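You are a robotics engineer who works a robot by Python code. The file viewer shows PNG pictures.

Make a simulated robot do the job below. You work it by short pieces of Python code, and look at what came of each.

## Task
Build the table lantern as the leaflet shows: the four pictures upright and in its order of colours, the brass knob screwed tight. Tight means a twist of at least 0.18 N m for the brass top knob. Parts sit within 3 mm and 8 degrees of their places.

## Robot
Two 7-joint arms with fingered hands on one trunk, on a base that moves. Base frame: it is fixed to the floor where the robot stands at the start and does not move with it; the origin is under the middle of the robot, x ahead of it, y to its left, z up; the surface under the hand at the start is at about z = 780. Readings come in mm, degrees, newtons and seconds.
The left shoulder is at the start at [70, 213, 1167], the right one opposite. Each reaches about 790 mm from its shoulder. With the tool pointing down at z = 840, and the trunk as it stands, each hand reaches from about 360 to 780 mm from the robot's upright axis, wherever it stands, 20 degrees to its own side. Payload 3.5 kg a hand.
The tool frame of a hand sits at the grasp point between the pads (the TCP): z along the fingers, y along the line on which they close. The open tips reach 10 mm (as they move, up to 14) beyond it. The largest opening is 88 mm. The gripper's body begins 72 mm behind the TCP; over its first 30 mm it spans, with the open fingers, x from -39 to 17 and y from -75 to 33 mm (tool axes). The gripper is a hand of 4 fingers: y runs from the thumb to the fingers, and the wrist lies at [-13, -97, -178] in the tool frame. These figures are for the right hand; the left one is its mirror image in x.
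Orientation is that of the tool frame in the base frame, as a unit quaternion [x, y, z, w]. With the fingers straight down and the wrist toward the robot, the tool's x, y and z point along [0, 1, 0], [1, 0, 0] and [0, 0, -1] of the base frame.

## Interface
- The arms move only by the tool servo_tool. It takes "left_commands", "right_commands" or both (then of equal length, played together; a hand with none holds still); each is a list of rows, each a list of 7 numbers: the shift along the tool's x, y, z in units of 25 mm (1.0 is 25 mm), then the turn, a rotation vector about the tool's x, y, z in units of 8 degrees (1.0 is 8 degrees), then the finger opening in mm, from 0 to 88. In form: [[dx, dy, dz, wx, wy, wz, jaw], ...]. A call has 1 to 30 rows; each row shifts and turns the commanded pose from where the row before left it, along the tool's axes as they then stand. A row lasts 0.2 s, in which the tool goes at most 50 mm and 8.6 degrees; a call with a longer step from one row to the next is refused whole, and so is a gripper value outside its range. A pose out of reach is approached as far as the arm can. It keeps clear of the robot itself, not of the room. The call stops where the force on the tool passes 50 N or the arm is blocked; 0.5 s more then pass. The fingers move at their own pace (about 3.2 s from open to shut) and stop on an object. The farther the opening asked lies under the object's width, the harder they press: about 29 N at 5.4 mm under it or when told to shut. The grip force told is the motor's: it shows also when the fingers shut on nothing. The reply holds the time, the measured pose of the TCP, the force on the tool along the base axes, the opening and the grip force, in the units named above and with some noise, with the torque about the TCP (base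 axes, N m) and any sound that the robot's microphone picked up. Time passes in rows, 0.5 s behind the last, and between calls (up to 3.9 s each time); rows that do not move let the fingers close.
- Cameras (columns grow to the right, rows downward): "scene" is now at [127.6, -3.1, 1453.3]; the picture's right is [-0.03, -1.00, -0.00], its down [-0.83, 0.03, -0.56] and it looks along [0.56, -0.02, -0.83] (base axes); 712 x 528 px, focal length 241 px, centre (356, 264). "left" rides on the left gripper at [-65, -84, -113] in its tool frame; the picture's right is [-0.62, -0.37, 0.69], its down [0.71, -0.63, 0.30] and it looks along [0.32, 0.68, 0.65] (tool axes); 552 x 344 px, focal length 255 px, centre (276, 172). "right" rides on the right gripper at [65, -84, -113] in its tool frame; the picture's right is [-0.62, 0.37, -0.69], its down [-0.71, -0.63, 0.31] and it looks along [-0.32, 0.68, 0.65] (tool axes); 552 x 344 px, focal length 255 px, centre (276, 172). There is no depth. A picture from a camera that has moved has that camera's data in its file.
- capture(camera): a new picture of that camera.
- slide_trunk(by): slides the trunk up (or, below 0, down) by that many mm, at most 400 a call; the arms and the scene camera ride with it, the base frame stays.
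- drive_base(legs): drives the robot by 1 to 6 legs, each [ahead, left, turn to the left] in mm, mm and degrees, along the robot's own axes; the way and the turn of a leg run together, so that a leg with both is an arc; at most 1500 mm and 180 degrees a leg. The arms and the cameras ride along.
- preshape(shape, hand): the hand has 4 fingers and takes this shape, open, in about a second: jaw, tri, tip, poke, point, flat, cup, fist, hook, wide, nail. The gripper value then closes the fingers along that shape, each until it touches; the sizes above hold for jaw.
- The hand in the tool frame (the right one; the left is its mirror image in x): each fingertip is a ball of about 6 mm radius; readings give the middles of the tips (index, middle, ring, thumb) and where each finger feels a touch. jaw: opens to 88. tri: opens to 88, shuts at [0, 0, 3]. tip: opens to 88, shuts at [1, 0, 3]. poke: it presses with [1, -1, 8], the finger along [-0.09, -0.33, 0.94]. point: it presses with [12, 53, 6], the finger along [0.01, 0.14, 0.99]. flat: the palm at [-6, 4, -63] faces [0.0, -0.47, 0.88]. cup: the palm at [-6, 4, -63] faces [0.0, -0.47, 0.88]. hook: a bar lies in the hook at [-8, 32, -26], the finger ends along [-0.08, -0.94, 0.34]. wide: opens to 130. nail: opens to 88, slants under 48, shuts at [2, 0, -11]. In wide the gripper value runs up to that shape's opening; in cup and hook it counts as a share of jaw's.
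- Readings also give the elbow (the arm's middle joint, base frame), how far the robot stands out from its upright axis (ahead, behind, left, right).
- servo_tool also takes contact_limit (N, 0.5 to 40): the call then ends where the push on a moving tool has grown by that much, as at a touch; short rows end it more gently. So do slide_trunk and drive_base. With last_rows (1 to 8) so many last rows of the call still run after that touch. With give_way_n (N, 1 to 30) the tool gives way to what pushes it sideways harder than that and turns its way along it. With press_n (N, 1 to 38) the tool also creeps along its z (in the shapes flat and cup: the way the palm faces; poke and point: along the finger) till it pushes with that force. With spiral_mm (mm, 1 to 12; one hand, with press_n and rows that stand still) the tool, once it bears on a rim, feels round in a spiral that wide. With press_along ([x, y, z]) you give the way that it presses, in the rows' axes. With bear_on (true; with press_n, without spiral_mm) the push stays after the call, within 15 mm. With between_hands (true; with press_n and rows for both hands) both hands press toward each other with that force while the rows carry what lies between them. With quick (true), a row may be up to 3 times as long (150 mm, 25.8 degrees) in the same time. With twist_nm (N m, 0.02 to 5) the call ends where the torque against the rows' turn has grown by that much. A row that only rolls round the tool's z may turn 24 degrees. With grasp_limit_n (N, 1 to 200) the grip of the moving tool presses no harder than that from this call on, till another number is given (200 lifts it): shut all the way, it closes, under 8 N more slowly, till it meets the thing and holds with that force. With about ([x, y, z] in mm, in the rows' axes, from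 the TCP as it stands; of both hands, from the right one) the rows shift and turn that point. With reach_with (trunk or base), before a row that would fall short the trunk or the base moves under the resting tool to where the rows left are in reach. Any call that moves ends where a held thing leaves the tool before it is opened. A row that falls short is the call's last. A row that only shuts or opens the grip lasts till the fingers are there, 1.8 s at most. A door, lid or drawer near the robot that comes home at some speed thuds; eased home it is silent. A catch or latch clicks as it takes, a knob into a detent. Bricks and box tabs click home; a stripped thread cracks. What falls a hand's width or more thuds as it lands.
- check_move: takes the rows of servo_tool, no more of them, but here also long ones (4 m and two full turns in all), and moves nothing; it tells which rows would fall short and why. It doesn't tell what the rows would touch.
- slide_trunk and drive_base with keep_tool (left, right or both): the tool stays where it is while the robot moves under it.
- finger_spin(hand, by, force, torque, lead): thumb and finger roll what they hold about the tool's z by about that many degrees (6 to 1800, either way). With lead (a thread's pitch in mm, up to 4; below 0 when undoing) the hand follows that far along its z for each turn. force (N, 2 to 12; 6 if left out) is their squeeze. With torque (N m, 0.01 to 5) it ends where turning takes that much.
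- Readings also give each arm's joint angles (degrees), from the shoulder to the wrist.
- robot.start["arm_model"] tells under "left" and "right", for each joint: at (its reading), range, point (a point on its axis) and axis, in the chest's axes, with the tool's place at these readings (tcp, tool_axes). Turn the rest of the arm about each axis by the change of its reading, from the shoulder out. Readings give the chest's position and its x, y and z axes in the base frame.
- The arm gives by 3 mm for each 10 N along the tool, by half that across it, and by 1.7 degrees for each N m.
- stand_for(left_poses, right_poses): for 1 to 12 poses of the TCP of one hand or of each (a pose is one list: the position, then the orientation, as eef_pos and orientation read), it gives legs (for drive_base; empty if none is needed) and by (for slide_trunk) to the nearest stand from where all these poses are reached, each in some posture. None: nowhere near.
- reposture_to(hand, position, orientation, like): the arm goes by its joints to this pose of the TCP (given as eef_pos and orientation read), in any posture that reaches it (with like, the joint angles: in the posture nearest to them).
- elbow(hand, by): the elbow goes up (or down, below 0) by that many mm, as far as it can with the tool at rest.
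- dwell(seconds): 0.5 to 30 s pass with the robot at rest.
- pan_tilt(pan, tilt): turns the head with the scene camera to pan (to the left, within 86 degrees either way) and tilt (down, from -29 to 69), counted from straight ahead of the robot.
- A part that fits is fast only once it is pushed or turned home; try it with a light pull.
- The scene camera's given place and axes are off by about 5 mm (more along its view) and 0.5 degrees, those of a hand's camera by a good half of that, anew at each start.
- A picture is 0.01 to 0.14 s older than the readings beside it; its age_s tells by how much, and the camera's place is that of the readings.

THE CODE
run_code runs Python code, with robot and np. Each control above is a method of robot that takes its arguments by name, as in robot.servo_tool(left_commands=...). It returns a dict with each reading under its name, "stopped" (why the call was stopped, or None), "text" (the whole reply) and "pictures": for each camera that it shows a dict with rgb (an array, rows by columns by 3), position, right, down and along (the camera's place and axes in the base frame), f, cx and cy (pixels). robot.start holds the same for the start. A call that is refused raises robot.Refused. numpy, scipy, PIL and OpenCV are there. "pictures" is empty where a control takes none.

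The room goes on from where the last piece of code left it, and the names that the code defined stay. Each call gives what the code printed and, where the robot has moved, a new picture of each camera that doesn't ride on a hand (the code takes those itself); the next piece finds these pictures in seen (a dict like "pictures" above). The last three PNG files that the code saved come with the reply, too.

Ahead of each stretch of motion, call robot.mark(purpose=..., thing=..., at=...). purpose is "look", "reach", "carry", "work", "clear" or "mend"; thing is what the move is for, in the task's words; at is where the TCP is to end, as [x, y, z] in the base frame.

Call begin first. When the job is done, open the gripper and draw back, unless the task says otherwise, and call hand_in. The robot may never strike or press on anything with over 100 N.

Request:
begin()

```text
The code runs in /workdir/runs/start0.
t: 0.0
left_eef_pos: [537.2, 171.3, 1029.6]
left_orientation: [0.708, 0.707, -0.001, 0.0]
left_wrist_force: [0.5, -0.2, -0.8]
left_moment: [-0.01, -0.01, -0.02]
left_width: 87.6
left_gripper_force: 0.1
left_shape: jaw
left_fingertips: [[-5.0, 48.3, 2.1], [9.2, 49.8, 4.0], [22.8, 50.1, 0.0], [0.9, -49.5, 1.6]]
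left_joint angles: [144.2, 24.2, 33.8, 112.8, 39.2, 2.0, -10.4]
left_elbow: [251.0, 319.0, 1374.5]
right_eef_pos: [482.8, -288.4, 1097.3]
right_orientation: [0.707, 0.707, -0.001, -0.001]
right_wrist_force: [0.2, -0.5, 0.0]
right_moment: [0.0, -0.02, 0.03]
right_width: 87.7
right_gripper_force: 0.0
right_shape: jaw
right_fingertips: [[5.0, 48.3, 2.4], [-9.5, 49.6, 3.0], [-22.6, 49.4, 0.1], [0.3, -50.5, 1.6]]
right_joint angles: [155.9, 54.8, 42.9, 117.6, 62.5, -4.1, -33.0]
right_elbow: [167.1, -440.9, 1329.3]
trunk travel left (down, up): [-730.0, 110.0]
robot x, y, heading: [0.4, 0.2, 0.3]
stands out: [599.0, 265.0, 390.0, 521.0]
chest position: [3.2, -0.7, 1167.3]
chest axes: [[1.0, 0.0, -0.0028], [0.0, 1.0, 0.0006], [0.0028, -0.0006, 1.0]]
head pan, tilt: [-1.7, 55.7]
at 0 s; pictures: scene
```

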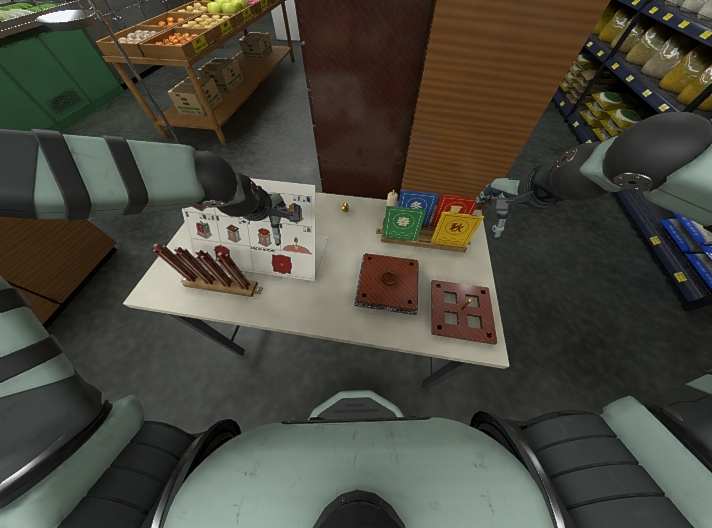

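```python
from PIL import Image
import json
print(robot.start.keys())
def sv(p,name,s=2,box=None):
    im=Image.fromarray(np.asarray(p['rgb']).astype('uint8'))
    if box: im=im.crop(box)
    im=im.resize((int(im.width*s),int(im.height*s)),Image.LANCZOS); im.save(name)
P={}
for c in ['scene','left','right']:
    r=robot.capture(camera=c); P[c]=r['pictures'][c]
    print({k:v for k,v in P[c].items() if k!='rgb'})
sv(P['scene'],'s.png',4,(110,160,530,380))
sv(P['left'],'l.png',2.5)
sv(P['right'],'r.png',2.5)
print(robot.start['arm_model'])
```

```text
dict_keys(['stopped', 'text', 't', 'left_eef_pos', 'left_orientation', 'left_wrist_force', 'left_moment', 'left_width', 'left_gripper_force', 'left_shape', 'left_fingertips', 'left_joint angles', 'left_elbow', 'right_eef_pos', 'right_orientation', 'right_wrist_force', 'right_moment', 'right_width', 'right_gripper_force', 'right_shape', 'right_fingertips', 'right_joint angles', 'right_elbow', 'trunk travel left (down, up)', 'robot x, y, heading', 'stands out', 'chest position', 'chest axes', 'head pan, tilt', 'pictures', 'arm_model'])
{'position': array([ 127.6,   -3.1, 1453.3]), 'right': array([-3.000e-02, -9.995e-01, -5.000e-04]), 'down': array([-0.8276,  0.0252, -0.5607]), 'along': array([ 0.5605, -0.0164, -0.828 ]), 'f': 240.6, 'cx': 356.0, 'cy': 264.0, 'age_s': 0.024}
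{'position': array([ 451. ,  106.7, 1143.3]), 'right': array([-0.3696, -0.6197, -0.6924]), 'down': array([-0.6303,  0.7147, -0.3032]), 'along': array([ 0.6827,  0.3244, -0.6547]), 'f': 255.1, 'cx': 276.0, 'cy': 172.0, 'age_s': 0.051}
{'position': array([ 399.6, -223.7, 1211.6]), 'right': array([ 0.3696, -0.621 ,  0.6911]), 'down': array([-0.6308, -0.7138, -0.3041]), 'along': array([ 0.6822, -0.3237, -0.6556]), 'f': 255.1, 'cx': 276.0, 'cy': 172.0, 'age_s': 0.048}
{'left': {'at': [144.17, 24.17, 33.81, 112.8, 39.21, 2.01, -10.42], 'range': [[-66.0, 170.0], [-23.0, 147.0], [-147.0, 147.0], [2.0, 144.0], [-84.0, 84.0], [-115.0, 115.0], [-172.0, 172.0]], 'point': [[66.7, 146.1, 0.3], [66.7, 213.6, 0.2], [113.8, 249.9, 65.8], [247.0, 319.9, 210.2], [389.6, 186.2, 101.9], [431.4, 185.7, 42.9], [464.7, 185.6, -0.9]], 'axis': [[0.0, -1.0, 0.0006], [-0.8124, 0.0004, 0.583], [-0.5319, -0.4099, -0.741], [0.2537, 0.7577, -0.6012], [0.8035, 0.181, 0.5672], [0.1439, -0.9835, 0.1101], [-0.6055, 0.0005, 0.7959]], 'slides': [False, False, False, False, False, False, False], 'tcp': [529.1, 173.0, -134.5], 'tool_axes': [[0.0, 1.0, -0.0006], [1.0, 0.0, 0.0046], [0.0046, -0.0006, -1.0]]}, 'right': {'at': [155.89, 54.81, 42.86, 117.6, 62.49, -4.15, -32.95], 'range': [[-66.0, 170.0], [-23.0, 147.0], [-147.0, 147.0], [2.0, 144.0], [-84.0, 84.0], [-115.0, 115.0], [-172.0, 172.0]], 'point': [[66.7, -144.7, 0.4], [66.7, -212.2, 0.5], [87.4, -284.5, 47.2], [161.6, -441.9, 162.1], [331.5, -296.7, 165.6], [378.7, -299.6, 110.9], [412.0, -299.6, 67.1]], 'axis': [[0.0, -1.0, 0.0006], [0.9139, -0.0003, -0.406], [0.234, -0.8169, 0.5272], [-0.3785, 0.4229, 0.8233], [-0.6222, 0.5423, -0.5646], [-0.433, -0.8393, -0.3289], [0.6055, -0.0004, -0.7959]], 'slides': [False, False, False, False, False, False, False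], 'tcp': [476.4, -287.1, -66.5], 'tool_axes': [[0.0001, 1.0, -0.0005], [1.0, -0.0001, 0.0046], [0.0046, -0.0005, -1.0]]}}
at 0 s; pictures: s.png, l.png, r.png
```

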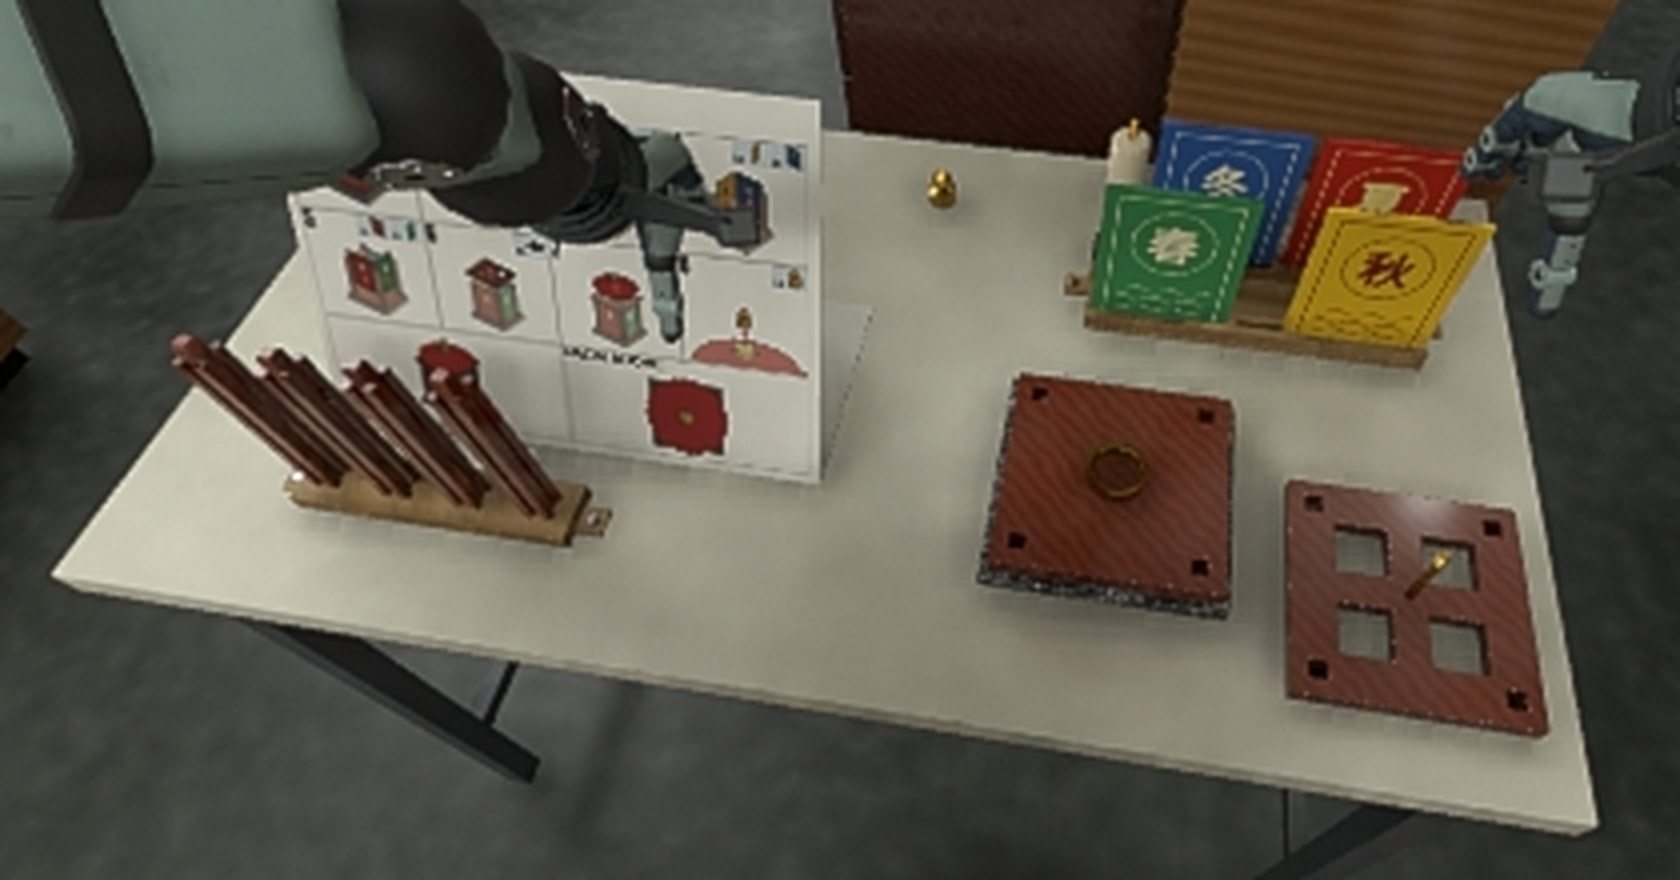

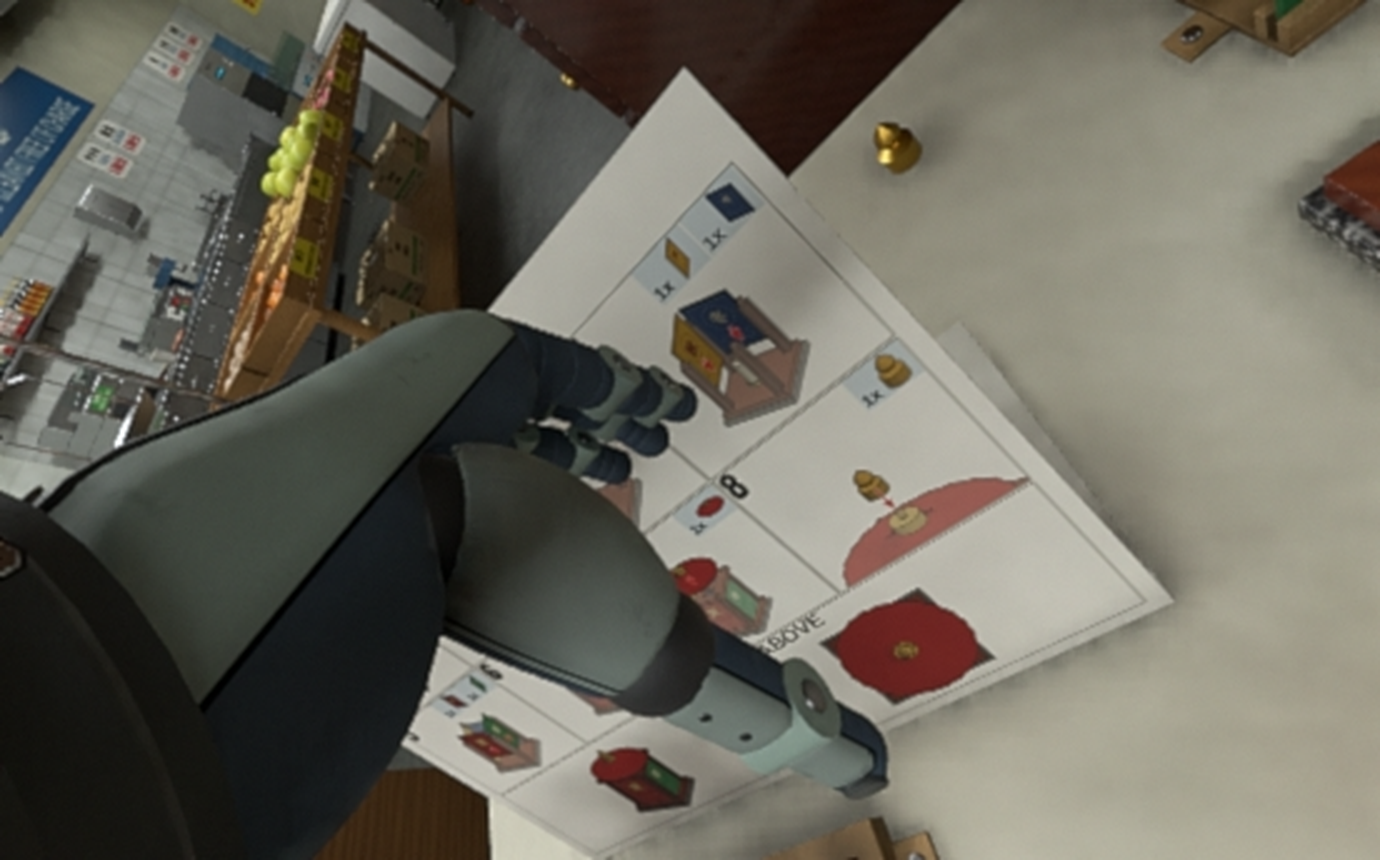

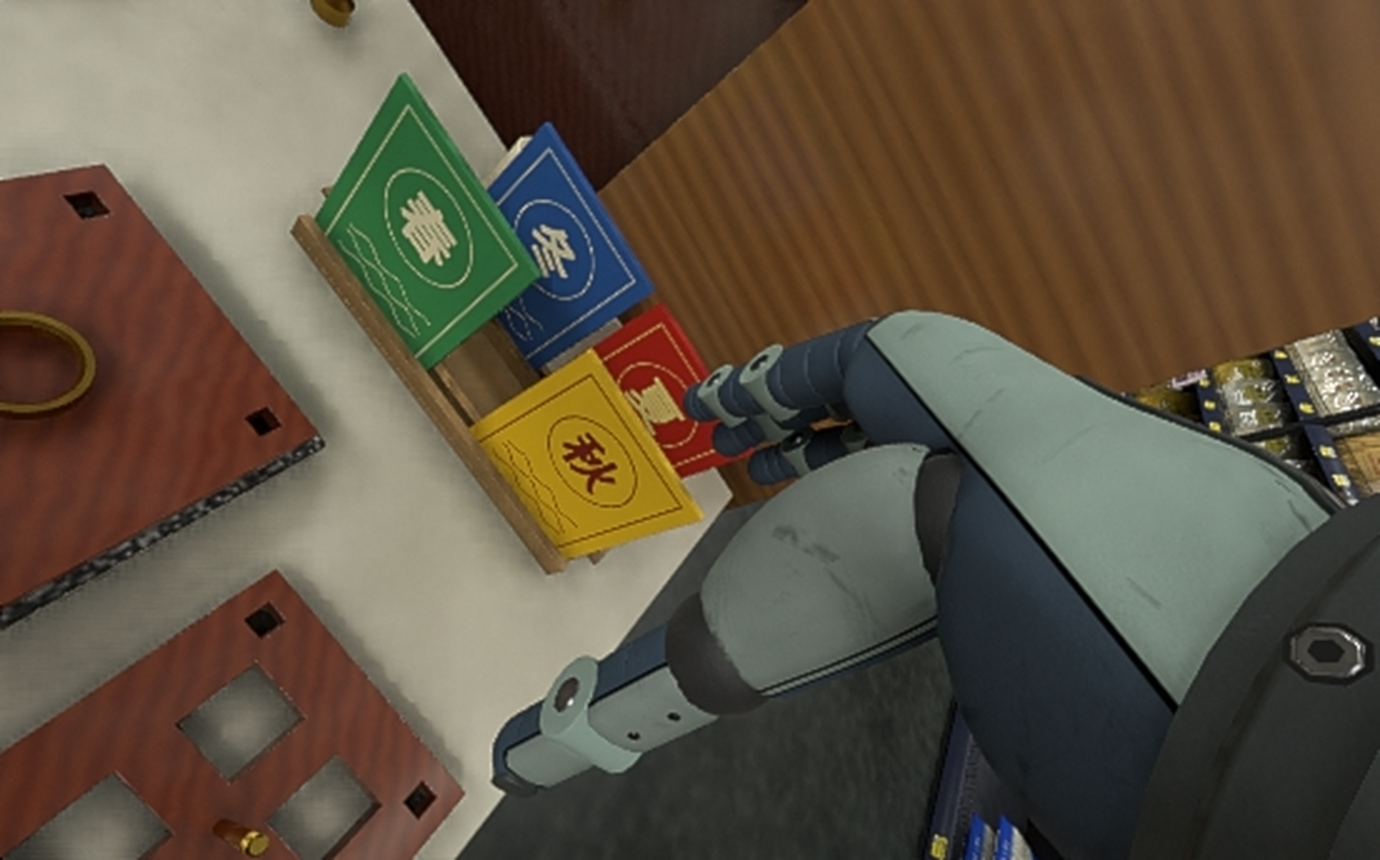

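```python
def avg(c,n=8):
    ims=[]
    for i in range(n):
        p=robot.capture(camera=c)['pictures'][c]; ims.append(np.asarray(p['rgb']).astype(float))
    p=dict(p); p['rgb']=np.clip(np.mean(ims,0),0,255); return p
S0=avg('scene'); L0=avg('left'); R0=avg('right')
sv(S0,'s.png',2.4)
sv(S0,'s2.png',8,(130,160,340,310))
sv(L0,'l.png',5,(150,20,480,344))
```

```text
at 0 s; pictures: s.png, s2.png, l.png
```

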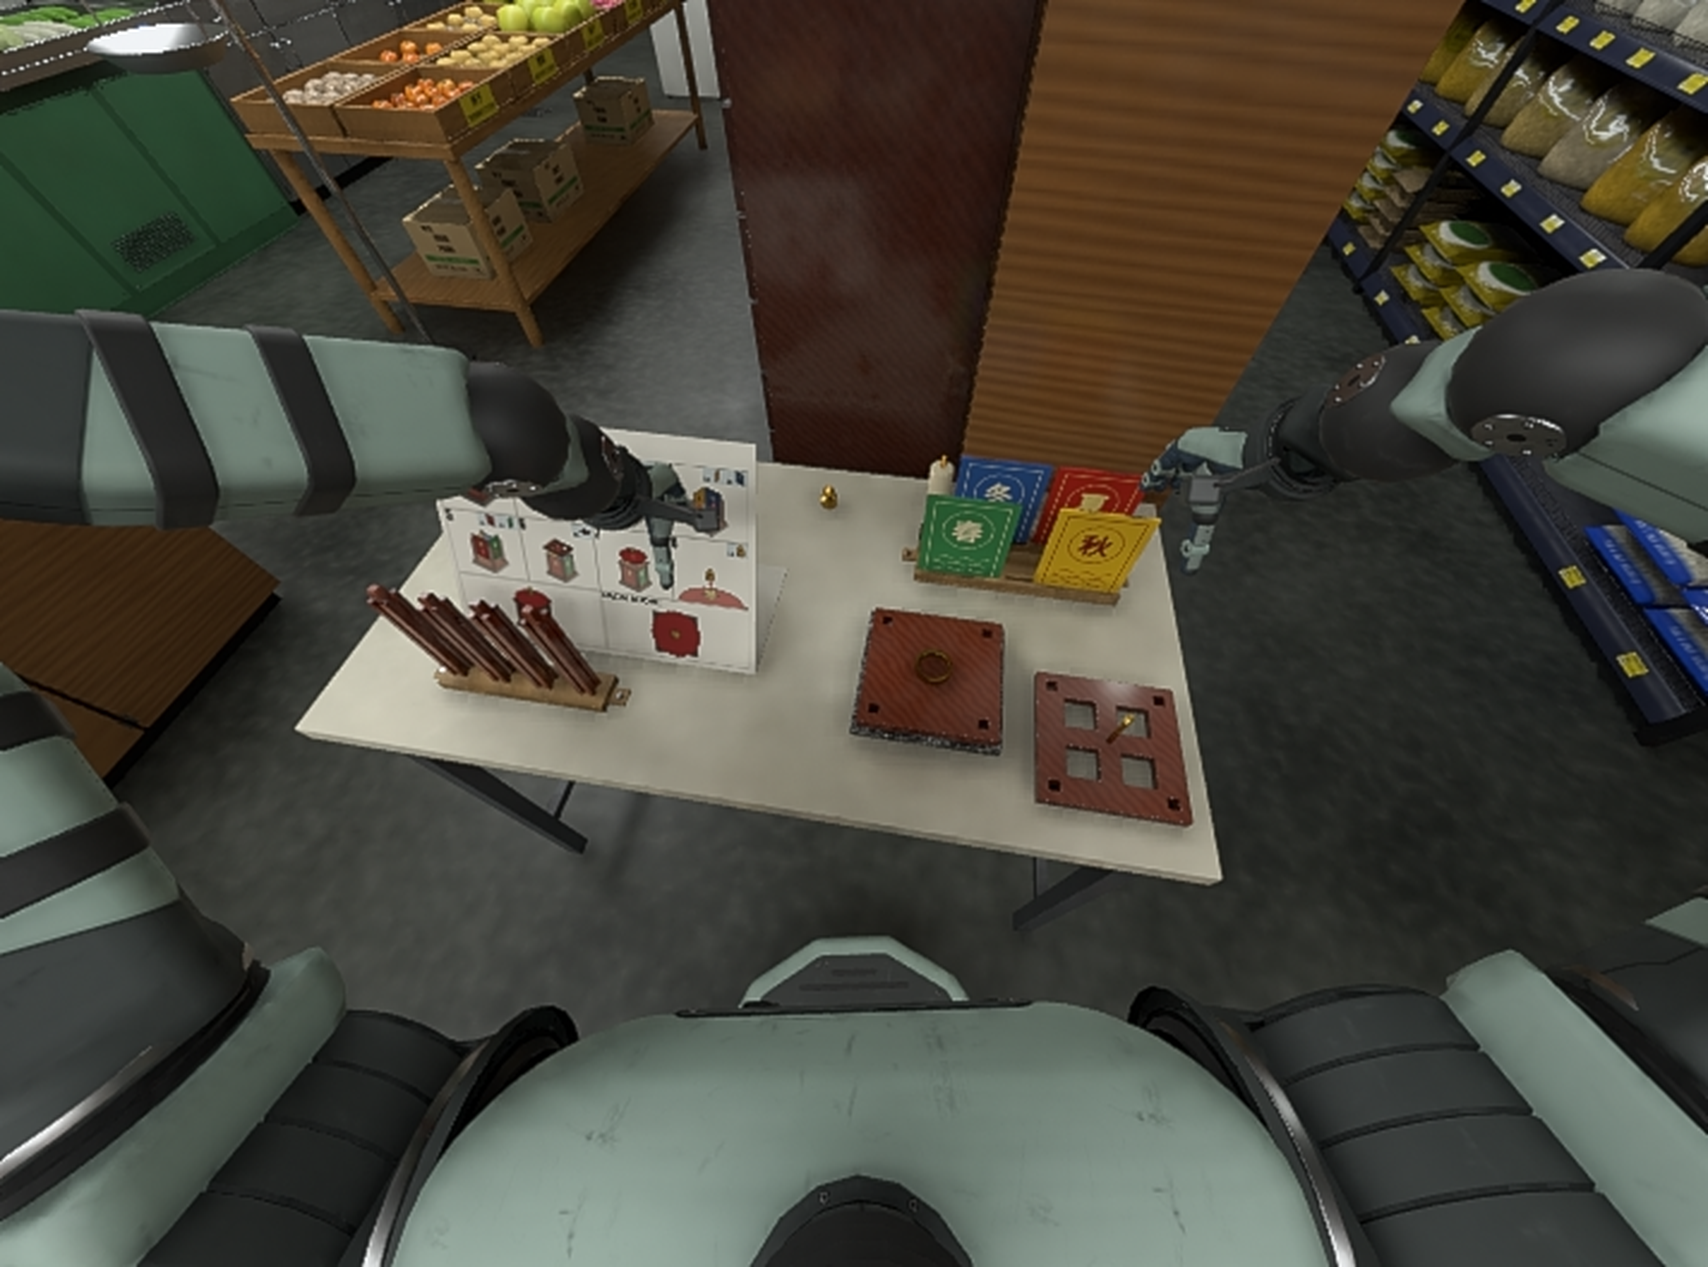

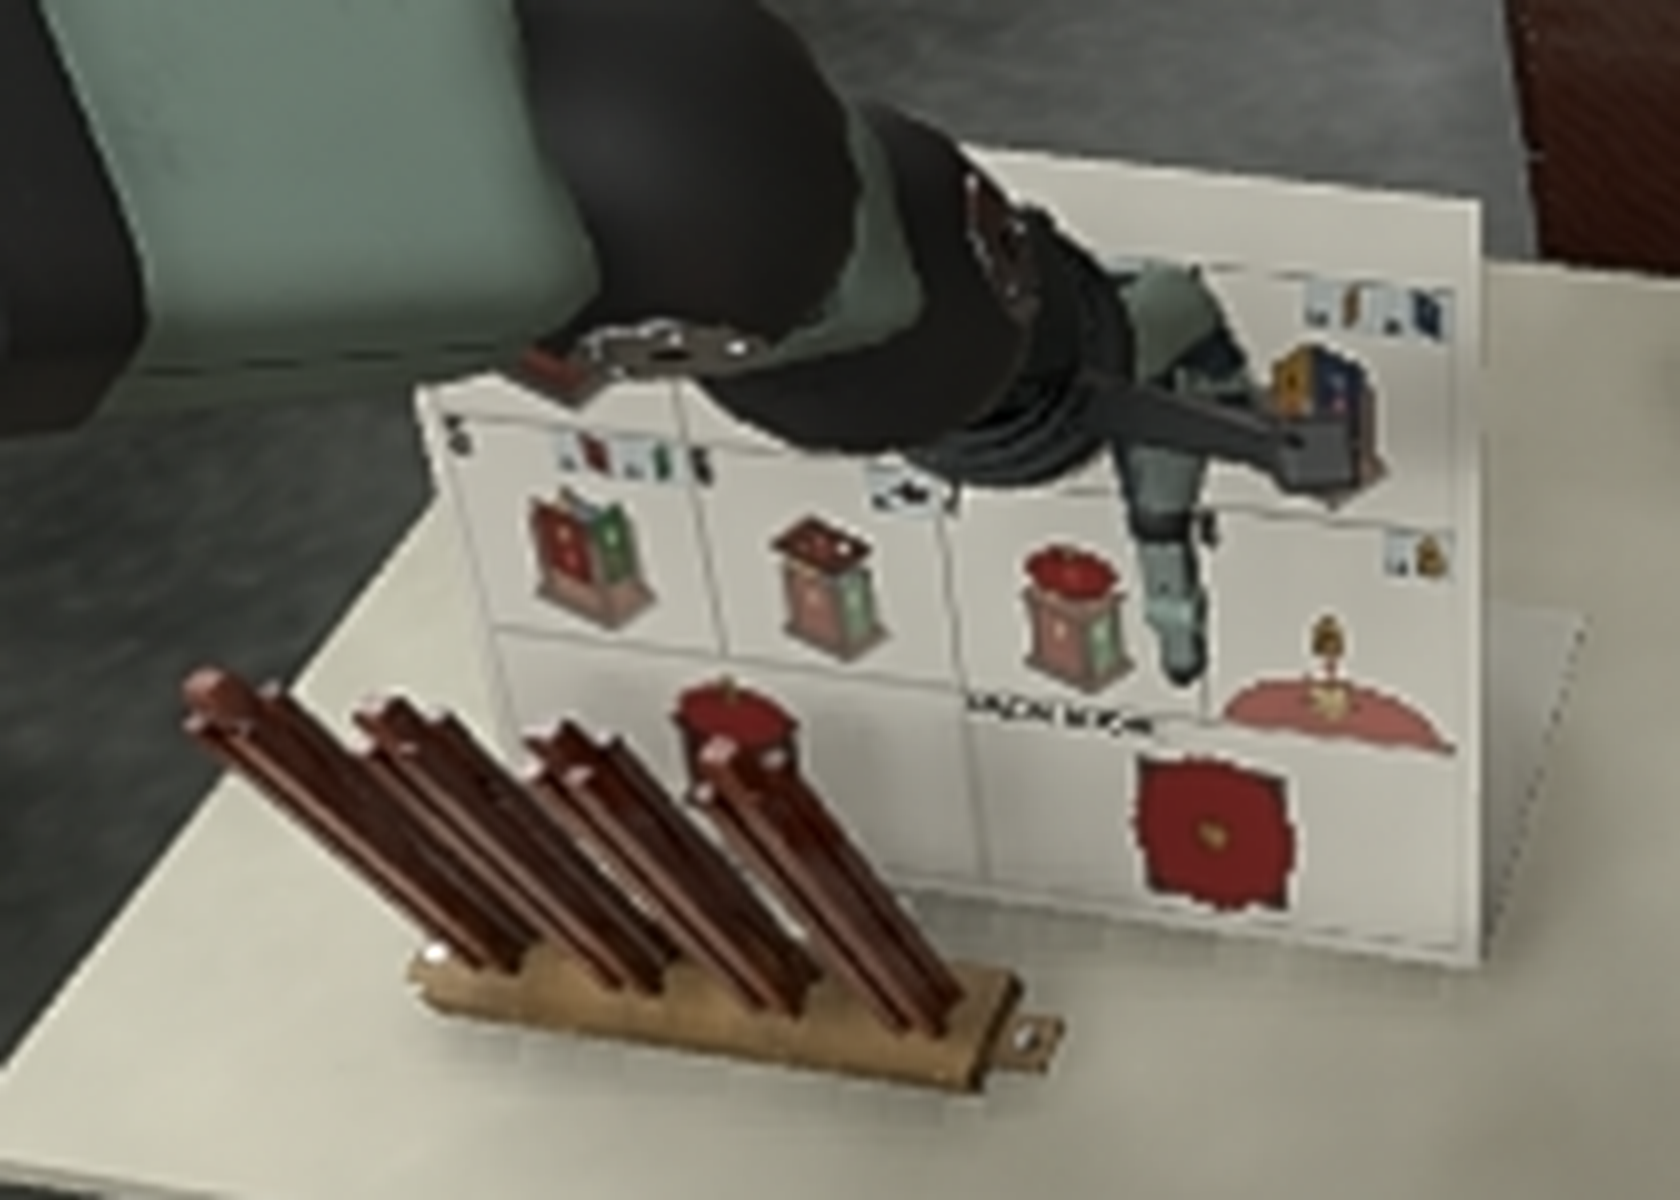

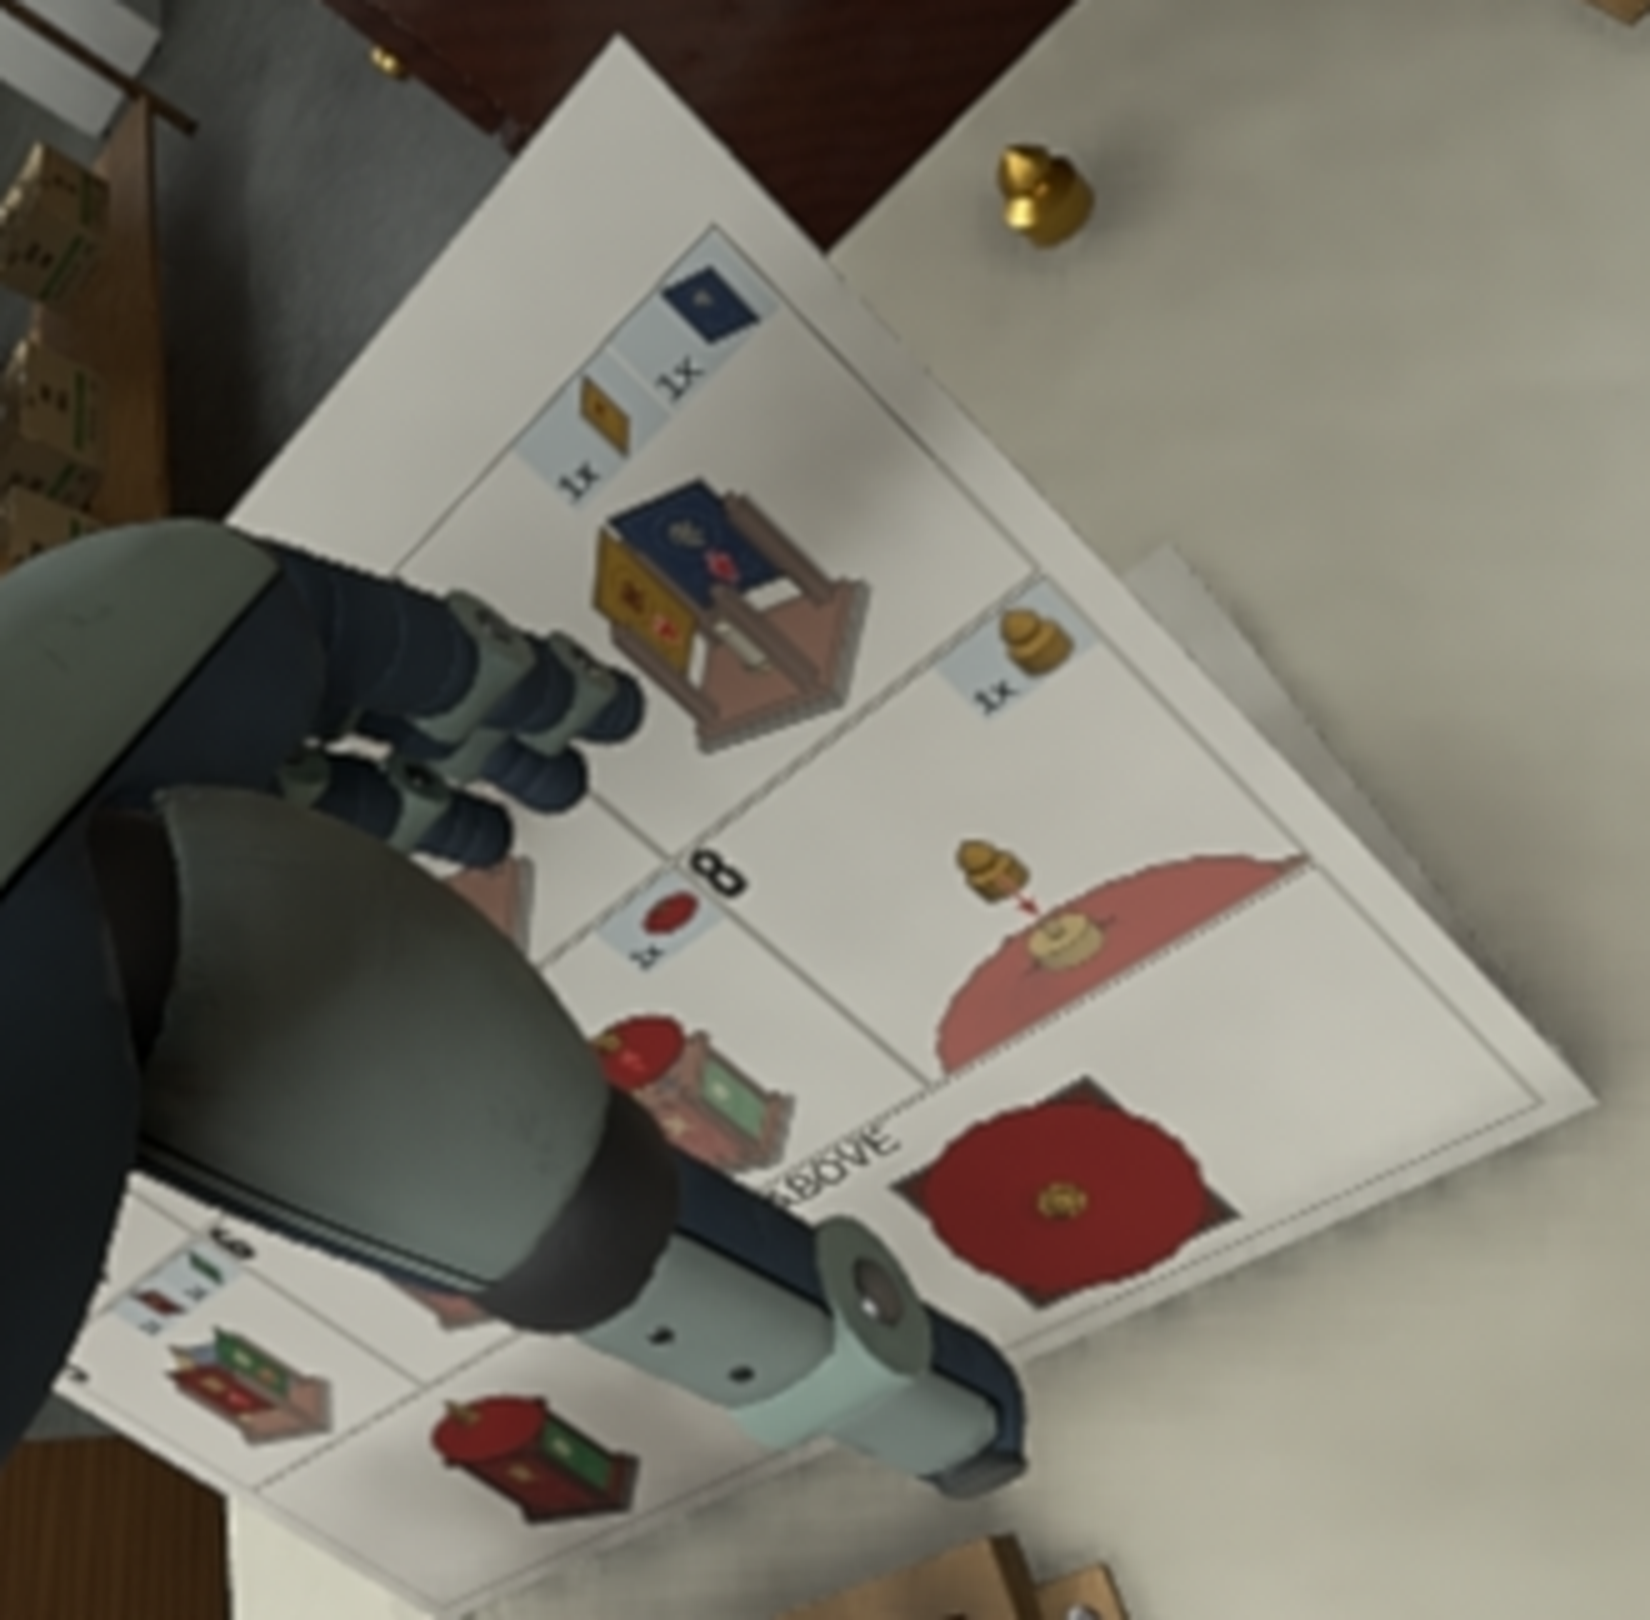

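```python
from scipy.spatial.transform import Rotation as Rot
from scipy.optimize import least_squares
import cv2
np.set_printoptions(precision=1,suppress=True,linewidth=150)
def ray(p,u,v):
    d=np.array(p['along'])+(u-p['cx'])/p['f']*np.array(p['right'])+(v-p['cy'])/p['f']*np.array(p['down'])
    return np.array(p['position'],float),d/np.linalg.norm(d)
def onz(p,u,v,z):
    o,d=ray(p,u,v); return o+d*(z-o[2])/d[2]
def proj(p,X):
    d=np.asarray(X,float)-p['position']; zz=d@p['along']
    return np.stack([p['cx']+p['f']*(d@p['right'])/zz,p['cy']+p['f']*(d@p['down'])/zz],-1)
def tri(obs):
    A=np.zeros((3,3));b=np.zeros(3)
    for p,u,v in obs:
        o,d=ray(p,u,v); M=np.eye(3)-np.outer(d,d); A+=M;b+=M@o
    X=np.linalg.solve(A,b)
    return X,[np.round(proj(p,X)-[u,v],1) for p,u,v in obs]
def z4(x,y): return 110+x/4,160+y/4
for n,(x,y) in dict(tFL=(55,573),tFR=(1598,825),tBR=(1485,203),tB=(830,132),leafBR=(820,484),leafback=(872,312),knob=(941,200),rackR=(572,546),rackL=(290,500),baseFL=(978,582),baseFR=(1228,618),topFL=(1287,697),topFR=(1547,737),prL=(1085,328),prR=(1422,368)).items():
    print(n,onz(S0,*z4(x,y),780))
print('leaf top R',tri([(S0,*z4(820,101)),(L0,685/2.5,67/2.5)]))
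print('leaf bot R',tri([(S0,*z4(820,484)),(L0,1172/2.5,600/2.5)]))
print('knob',tri([(S0,*z4(941,190)),(L0,897/2.5,147/2.5)]))
print('base hole BL',tri([(S0,*z4(1039,394)),(R0,87/2.5,205/2.5)]))
print('base hole BR',tri([(S0,*z4(1206,415)),(R0,262/2.5,421/2.5)]))
print('top hole BL',tri([(S0,*z4(1313,502)),(R0,264/2.5,620/2.5)]))
print('top hole BR',tri([(S0,*z4(1492,527)),(R0,419/2.5,799/2.5)]))
print('rod top',tri([(S0,*z4(1443,558)),(R0,254/2.5,843/2.5)]))
print('green TL',tri([(S0,*z4(1108,185)),(R0,403/2.5,73/2.5)]))
print('green TR',tri([(S0,*z4(1263,198)),(R0,541/2.5,275/2.5)]))
print('yel TL',tri([(S0,*z4(1328,208)),(R0,592/2.5,349/2.5)]))
print('yel TR',tri([(S0,*z4(1495,225)),(R0,704/2.5,517/2.5)]))
print('blue TL',tri([(S0,*z4(1163,122)),(R0,548/2.5,122/2.5)]))
print('blue TR',tri([(S0,*z4(1314,136)),(R0,654/2.5,290/2.5)]))
print('red TL',tri([(S0,*z4(1323,138)),(R0,664/2.5,304/2.5)]))
```

```text
tFL [460.6 694.8 780. ]
tFR [ 247.3 -409.2  780. ]
tBR [ 823.7 -521.6  780. ]
tB [950.4 135.2 780. ]
leafBR [521.2 117.7 780. ]
leafback [700.9  82.2 780. ]
knob [844.5  18.6 780. ]
rackR [471.5 306.1 780. ]
rackL [519.3 539.6 780. ]
baseFL [431.9  -7.3 780. ]
baseFR [ 397.5 -191.4  780. ]
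topFL [ 337.6 -222.8  780. ]
topFR [ 304.6 -396.1  780. ]
prL [ 676.3 -110.2  780. ]
prR [ 622.4 -400.7  780. ]
leaf top R (array([ 654.8,   90.1, 1048.8]), [array([-0.6, -0.5]), array([ 2.5, -0.5])])
leaf bot R (array([518.9, 118.6, 783.1]), [array([-0.5,  0.2]), array([ 0.7, -1.2])])
knob (array([836.1,  17.9, 801.9]), [array([-0. , -0.2]), array([0.3, 0.2])])
base hole BL (array([575.7, -59.4, 825. ]), [array([-0.3, -0.7]), array([-0.9,  1.8])])
base hole BR (array([ 550.7, -189.4,  825.5]), [array([-0.5, -0.7]), array([-0.5,  1.8])])
top hole BL (array([ 482.6, -266.3,  800.8]), [array([-0.5, -0.3]), array([0.1, 1.3])])
top hole BR (array([ 458. , -399.1,  797.3]), [array([-0.5, -0.1]), array([0.5, 0.9])])
rod top (array([ 404.6, -320.9,  859.4]), [array([-0.5, -0.2]), array([0.5, 1.2])])
green TL (array([ 671.6, -111.6,  958.1]), [array([ 0. , -1.1]), array([-1.9,  1.7])])
green TR (array([ 656.6, -225.6,  954. ]), [array([-0. , -0.6]), array([-0.9,  1. ])])
yel TL (array([ 649.7, -273.3,  950.9]), [array([-0.1, -1. ]), array([-1.4,  1.6])])
yel TR (array([ 639.8, -399.2,  937.8]), [array([-0.6, -0.6]), array([-0.2,  1.6])])
blue TL (array([ 741.7, -162.7,  957.5]), [array([ 0.2, -0.9]), array([-1.6,  1.1])])
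blue TR (array([ 717.2, -276. ,  960. ]), [array([ 0.1, -0.6]), array([-1. ,  0.6])])
red TL (array([ 728.5, -288.9,  949.3]), [array([ 0.2, -0.9]), array([-1.3,  0.8])])
at 0 s; pictures: none, as the robot has not moved
```

```python
def z8(x,y): return 130+x/8,160+y/8
for n,b,t in [(1,(490,955),(203,686)),(2,(640,975),(390,705)),(3,(785,995),(575,735)),(4,(925,1012),(720,750))]:
    B=onz(S0,*z8(*b),800)
    o,d=ray(S0,*z8(*t)); s=((B-o)[:2]@d[:2])/(d[:2]@d[:2])
    print(n,B,o+s*d)
LAST=dict(robot.start)
def upd(r):
    for k,v in r.items():
        if k!='pictures': LAST[k]=v
    return r
def pose(h):
    return np.array(LAST[h+'_eef_pos'],float),Rot.from_quat(LAST[h+'_orientation'])
R_DOWN=Rot.from_matrix(np.array([[0,1,0],[1,0,0],[0,0,-1]],float).T)
def Rd(yaw=0,pitch=0,roll=0):
    # yaw about base z; pitch>0 tips the fingers forward (away from the wrist side)
    return Rot.from_euler('z',yaw,degrees=True)*Rot.from_euler('y',-pitch,degrees=True)*Rot.from_euler('x',roll,degrees=True)*R_DOWN
def rows_from(p0,R0,poses,jaws):
    rows=[];p,R=np.array(p0,float),R0
    for (p1,R1),j in zip(poses,jaws):
        d=R.inv().apply(np.array(p1)-p)/25; w=np.degrees((R.inv()*R1).as_rotvec())/8
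        rows.append([*map(float,d),*map(float,w),float(j)]); p,R=np.array(p1,float),R1
    return rows
def chk(h,targets,jaw=50):
    p,R=pose(h)
    r=robot.check_move(**{h+'_commands':rows_from(p,R,targets,[jaw]*len(targets))})
    return r
r=chk('left',[((470,400,1080),Rd(-11))]); print(r)
for yaw in [-11,-56,-101,34,79]:
  for P_ in [(500,340,950),(535,510,950),(576,-59,970),(551,-189,970),(420,-165,970),(445,-35,970)]:
    print(yaw,P_,chk('left',[(P_,Rd(yaw))])['text'][:230].replace('\n',' '))
```

```text
1 [527.2 503.5 800. ] [529.2 501.9 966.9]
2 [516.3 441.8 800. ] [519.6 438.8 966.9]
3 [505.6 382.8 800. ] [509.2 379.2 962.4]
4 [496.4 326.8 800. ] [496.6 326.6 969.2]
{'stopped': None, 'text': 'every row is in reach\nleft fingertips at the last pose, as now bent (base frame): [[513.0, 387.0, 1079.0], [517.0, 400.0, 1078.0], [520.0, 414.0, 1081.0], [417.0, 410.0, 1080.0]]', 'every row is in reach': '', 'left fingertips at the last pose, as now bent (base frame)': [[513.0, 387.0, 1079.0], [517.0, 400.0, 1078.0], [520.0, 414.0, 1081.0], [417.0, 410.0, 1080.0]], 'pictures': {}}
-11 (500, 340, 950) every row is in reach left fingertips at the last pose, as now bent (base frame): [[544.0, 327.0, 949.0], [547.0, 341.0, 948.0], [550.0, 354.0, 951.0], [447.0, 351.0, 950.0]]
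-11 (535, 510, 950) every row is in reach left fingertips at the last pose, as now bent (base frame): [[578.0, 497.0, 949.0], [582.0, 511.0, 948.0], [585.0, 524.0, 951.0], [482.0, 521.0, 950.0]]
-11 (576, -59, 970) every row is in reach left fingertips at the last pose, as now bent (base frame): [[620.0, -72.0, 968.0], [624.0, -58.0, 967.0], [626.0, -45.0, 970.0], [524.0, -48.0, 969.0]]
-11 (551, -189, 970) left hand would fall short: row 1 (row 1: joint 2 at its end (1 is at the shoulder); short by 11.0 mm and 0.0 degrees; the last pose is in reach with the trunk moved by 50.0 mm; with reach_with the robot looks for a place from whi
-11 (420, -165, 970) every row is in reach left fingertips at the last pose, as now bent (base frame): [[464.0, -178.0, 968.0], [468.0, -165.0, 967.0], [471.0, -151.0, 970.0], [368.0, -155.0, 969.0]]
-11 (445, -35, 970) every row is in reach left fingertips at the last pose, as now bent (base frame): [[489.0, -48.0, 968.0], [493.0, -35.0, 967.0], [495.0, -21.0, 970.0], [393.0, -24.0, 969.0]]
-56 (500, 340, 950) every row is in reach left fingertips at the last pose, as now bent (base frame): [[520.0, 298.0, 949.0], [532.0, 305.0, 948.0], [544.0, 313.0, 951.0], [468.0, 383.0, 950.0]]
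-56 (535, 510, 950) every row is in reach left fingertips at the last pose, as now bent (base frame): [[554.0, 468.0, 949.0], [567.0, 475.0, 948.0], [578.0, 483.0, 951.0], [503.0, 553.0, 950.0]]
-56 (576, -59, 970) every row is in reach left fingertips at the last pose, as now bent (base frame): [[596.0, -101.0, 968.0], [608.0, -94.0, 967.0], [620.0, -86.0, 970.0], [545.0, -16.0, 969.0]]
-56 (551, -189, 970) every row is in reach left fingertips at the last pose, as now bent (base frame): [[571.0, -231.0, 968.0], [584.0, -224.0, 967.0], [595.0, -216.0, 970.0], [520.0, -146.0, 969.0]]
-56 (420, -165, 970) every row is in reach left fingertips at the last pose, as now bent (base frame): [[440.0, -207.0, 968.0], [453.0, -200.0, 967.0], [464.0, -193.0, 970.0], [389.0, -123.0, 969.0]]
-56 (445, -35, 970) every row is in reach left fingertips at the last pose, as now bent (base frame): [[465.0, -77.0, 968.0], [477.0, -70.0, 967.0], [489.0, -62.0, 970.0], [414.0, 7.0, 969.0]]
-101 (500, 340, 950) every row is in reach left fingertips at the last pose, as now bent (base frame): [[482.0, 294.0, 949.0], [496.0, 290.0, 948.0], [510.0, 288.0, 951.0], [506.0, 390.0, 950.0]]
-101 (535, 510, 950) left hand would fall short: row 1 (row 1: the arm is stretched; short by 40.0 mm and 11.0 degrees; no clear posture reaches the last pose from here; it does with the base 71.0 mm ahead and 71.0 to the left; it does with the tool t
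-101 (576, -59, 970) every row is in reach left fingertips at the last pose, as now bent (base frame): [[559.0, -105.0, 968.0], [572.0, -109.0, 967.0], [586.0, -111.0, 970.0], [582.0, -9.0, 969.0]]
-101 (551, -189, 970) left hand would fall short: row 1 (row 1: joint 2 at its end (1 is at the shoulder); short by 7.0 mm and 2.0 degrees; no clear posture reaches the last pose from here; it does with the base 100.0 mm ahead and 0.0 to the left; it d
-101 (420, -165, 970) every row is in reach left fingertips at the last pose, as now bent (base frame): [[403.0, -211.0, 968.0], [417.0, -215.0, 967.0], [430.0, -218.0, 970.0], [427.0, -115.0, 969.0]]
-101 (445, -35, 970) every row is in reach left fingertips at the last pose, as now bent (base frame): [[428.0, -81.0, 968.0], [441.0, -85.0, 967.0], [455.0, -87.0, 970.0], [451.0, 15.0, 969.0]]
34 (500, 340, 950) every row is in reach left fingertips at the last pose, as now bent (base frame): [[540.0, 364.0, 949.0], [533.0, 377.0, 948.0], [525.0, 388.0, 951.0], [455.0, 313.0, 950.0]]
34 (535, 510, 950) every row is in reach left fingertips at the last pose, as now bent (base frame): [[575.0, 534.0, 949.0], [568.0, 547.0, 948.0], [560.0, 558.0, 951.0], [490.0, 483.0, 950.0]]
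34 (576, -59, 970) left hand would fall short: row 1 (row 1: the arm would meet the robot's body; short by 23.0 mm and 3.0 degrees; another posture of the arm reaches the last pose; with reach_with the robot looks for a place from which the rows are
34 (551, -189, 970) left hand would fall short: row 1 (row 1: the arm would meet the robot's body; short by 114.0 mm and 11.0 degrees; no clear posture reaches the last pose from here; it does with the base 0.0 mm ahead and -100.0 to the left; it doe
34 (420, -165, 970) left hand would fall short: row 1 (row 1: the arm would meet the robot's body; short by 101.0 mm and 10.0 degrees; no clear posture reaches the last pose from here; it does with the base -141.0 mm ahead and -141.0 to the left; it 
34 (445, -35, 970) every row is in reach left fingertips at the last pose, as now bent (base frame): [[485.0, -11.0, 968.0], [478.0, 2.0, 967.0], [470.0, 13.0, 970.0], [401.0, -62.0, 969.0]]
79 (500, 340, 950) every row is in reach left fingertips at the last pose, as now bent (base frame): [[511.0, 388.0, 949.0], [497.0, 392.0, 948.0], [483.0, 395.0, 951.0], [487.0, 292.0, 950.0]]
79 (535, 510, 950) every row is in reach left fingertips at the last pose, as now bent (base frame): [[545.0, 558.0, 949.0], [532.0, 562.0, 948.0], [518.0, 565.0, 951.0], [522.0, 462.0, 950.0]]
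79 (576, -59, 970) left hand would fall short: row 1 (row 1: the arm would meet the robot's body; short by 96.0 mm and 31.0 degrees; no clear posture reaches the last pose from here; it does with the base 0.0 mm ahead and -200.0 to the left; it does
79 (551, -189, 970) left hand would fall short: row 1 (row 1: joint 5 at its end (1 is at the shoulder); short by 170.0 mm and 37.0 degrees; no clear posture reaches the last pose from here; it does with the base 0.0 mm ahead and -300.0 to the left; 
79 (420, -165, 970) left hand would fall short: row 1 (row 1: the arm would meet the robot's body; short by 181.0 mm and 40.0 degrees; no clear posture reaches the last pose from here; it does with the base 0.0 mm ahead and -300.0 to the left; with r
79 (445, -35, 970) left hand would fall short: row 1 (row 1: the arm would meet the robot's body; short by 77.0 mm and 26.0 degrees; no clear posture reaches the last pose from here; it does with the base 0.0 mm ahead and -100.0 to the left; it does
at 0 s; pictures: scene
```

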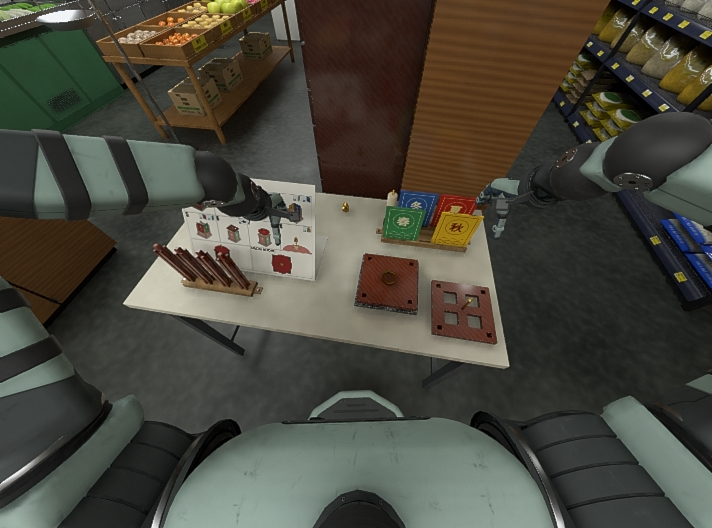

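```python
from scipy.spatial.transform import Slerp
CMD={h:pose(h) for h in ['left','right']}
JAW={'left':88,'right':88}
def plan(p0,R0,wps,v=35,w=7.5,blend=25,nmin=1,ease=True):
    """wps: list of (pos,Rot or None). flowing path with rounded corners"""
    Ps=[np.array(p0,float)];Rs=[R0]
    for p,R in wps: Ps.append(np.array(p,float)); Rs.append(R if R is not None else Rs[-1])
    # dense param by time-like cost
    T=[0]
    for i in range(1,len(Ps)):
        T.append(T[-1]+max(np.linalg.norm(Ps[i]-Ps[i-1])/v,np.degrees((Rs[i-1].inv()*Rs[i]).magnitude())/w,1e-3))
    T=np.array(T); sl=Slerp(T,Rot.concatenate(Rs)); Pa=np.array(Ps)
    lin=lambda t:np.array([np.interp(t,T,Pa[:,k]) for k in range(3)])
    def at(t):
        p=lin(t)
        for i in range(1,len(T)-1):
            b=min(blend/v,(T[i]-T[i-1])/2,(T[i+1]-T[i])/2)
            if b>0 and abs(t-T[i])<b:
                s=(t-T[i]+b)/(2*b); p=(1-s)**2*lin(T[i]-b)+2*s*(1-s)*Pa[i]+s*s*lin(T[i]+b)
        return p,sl(min(max(t,0),T[-1]))
    n=max(nmin,int(np.ceil(T[-1])))
    while True:
        sp=np.ones(n)
        if ease and n>=3:
            sp[0]=0.45; sp[-1]=0.35
            if n>=6: sp[1]=0.8; sp[-2]=0.7
        if sp.sum()>=T[-1]-1e-9: break
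        n+=1
    ts=np.cumsum(sp)/sp.sum()*T[-1]
    return [at(t) for t in ts]
def brief(h):
    p,R=pose(h); e=(R*R_DOWN.inv()).as_euler('ZYX',degrees=True)
    print(h,'t',LAST['t'],'pos',p,'ypr',np.round([e[0],-e[1],e[2]],1),'F',LAST[h+'_wrist_force'],'M',LAST[h+'_moment'],'w',LAST[h+'_width'],'g',LAST[h+'_gripper_force'],'stop',LAST['stopped'])
def move(h,wps,jaw=None,v=35,w=7.5,blend=25,nmin=1,hold=0,check=True,ease=True,start=None,quiet=False,**kw):
    p0,R0=CMD[h] if start is None else start
    poses=plan(p0,R0,wps,v,w,blend,nmin,ease)
    poses+= [poses[-1]]*hold
    if jaw is None: jaw=JAW[h]
    jaws=[jaw]*len(poses) if np.isscalar(jaw) else (list(jaw)+[jaw[-1]]*len(poses))[:len(poses)]
    rows=rows_from(p0,R0,poses,jaws)
    for i in range(0,len(rows),30):
        part=rows[i:i+30]
        if check:
            c=robot.check_move(**{h+'_commands':part})
            if 'every row is in reach' not in c['text']:
                print('NOT MOVED:',c['text']); return None
        r=upd(robot.servo_tool(**{h+'_commands':part},**kw))
        JAW[h]=part[-1][-1]
        if r['stopped'] or any(k in kw for k in ['press_n','give_way_n']):
            CMD[h]=pose(h)
            if r['stopped']: break
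        else: CMD[h]=poses[min(i+30,len(poses))-1]
    if not quiet: brief(h)
    return r
robot.mark(purpose='reach',thing='corner posts in their rack',at=[445,460,1030])
r=move('left',[((445,460,1030),Rd(-11))],jaw=60)
print(r['text']); print(r['pictures'].keys())
S1=avg('scene');L1=avg('left')
sv(S1,'s.png',8,(130,160,340,310)); sv(L1,'l.png',3)
```

```text
left t 3.2 pos [ 440.   460.5 1032.9] ypr [-10.7  -0.1   0.1] F [0.3, -0.7, -0.6] M [0.0, 0.01, 0.02] w 58.3 g 0.1 stop None
t: 3.2
left_eef_pos: [440.0, 460.5, 1032.9]
left_orientation: [0.77, 0.638, 0.0, -0.001]
left_wrist_force: [0.3, -0.7, -0.6]
left_moment: [0.0, 0.01, 0.02]
left_width: 58.3
left_gripper_force: 0.1
left_shape: jaw
left_fingertips: [[-5.2, 36.3, 2.7], [8.8, 35.9, 3.1], [22.6, 37.4, 0.1], [0.2, -36.9, 1.7]]
left_joint angles: [171.0, 89.8, 32.7, 101.0, 76.1, -4.1, -87.8]
left_elbow: [98.2, 510.6, 1176.8]
right_eef_pos: [482.3, -285.9, 1097.2]
right_orientation: [0.707, 0.707, -0.001, -0.001]
right_wrist_force: [0.3, 0.4, 0.0]
right_moment: [0.0, 0.03, -0.02]
right_width: 87.6
right_gripper_force: 0.1
right_shape: jaw
right_fingertips: [[5.0, 48.3, 2.4], [-9.5, 49.6, 3.0], [-22.6, 49.4, 0.1], [0.3, -50.5, 1.6]]
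right_joint angles: [155.8, 54.7, 42.9, 117.4, 62.4, -4.2, -33.0]
right_elbow: [163.5, -443.1, 1329.0]
left joints allow a turn about the tool's z of: [190.0, -280.0]
trunk travel left (down, up): [-730.0, 110.0]
robot x, y, heading: [0.4, 0.2, 0.3]
stands out: [546.0, 265.0, 563.0, 518.0]
chest position: [2.4, 0.0, 1167.5]
chest axes: [[1.0, 0.0, -0.0021], [0.0, 1.0, -0.0007], [0.0021, 0.0007, 1.0]]
head pan, tilt: [-1.7, 55.7]
dict_keys([])
at 3 s; pictures: scene, s.png, l.png
```

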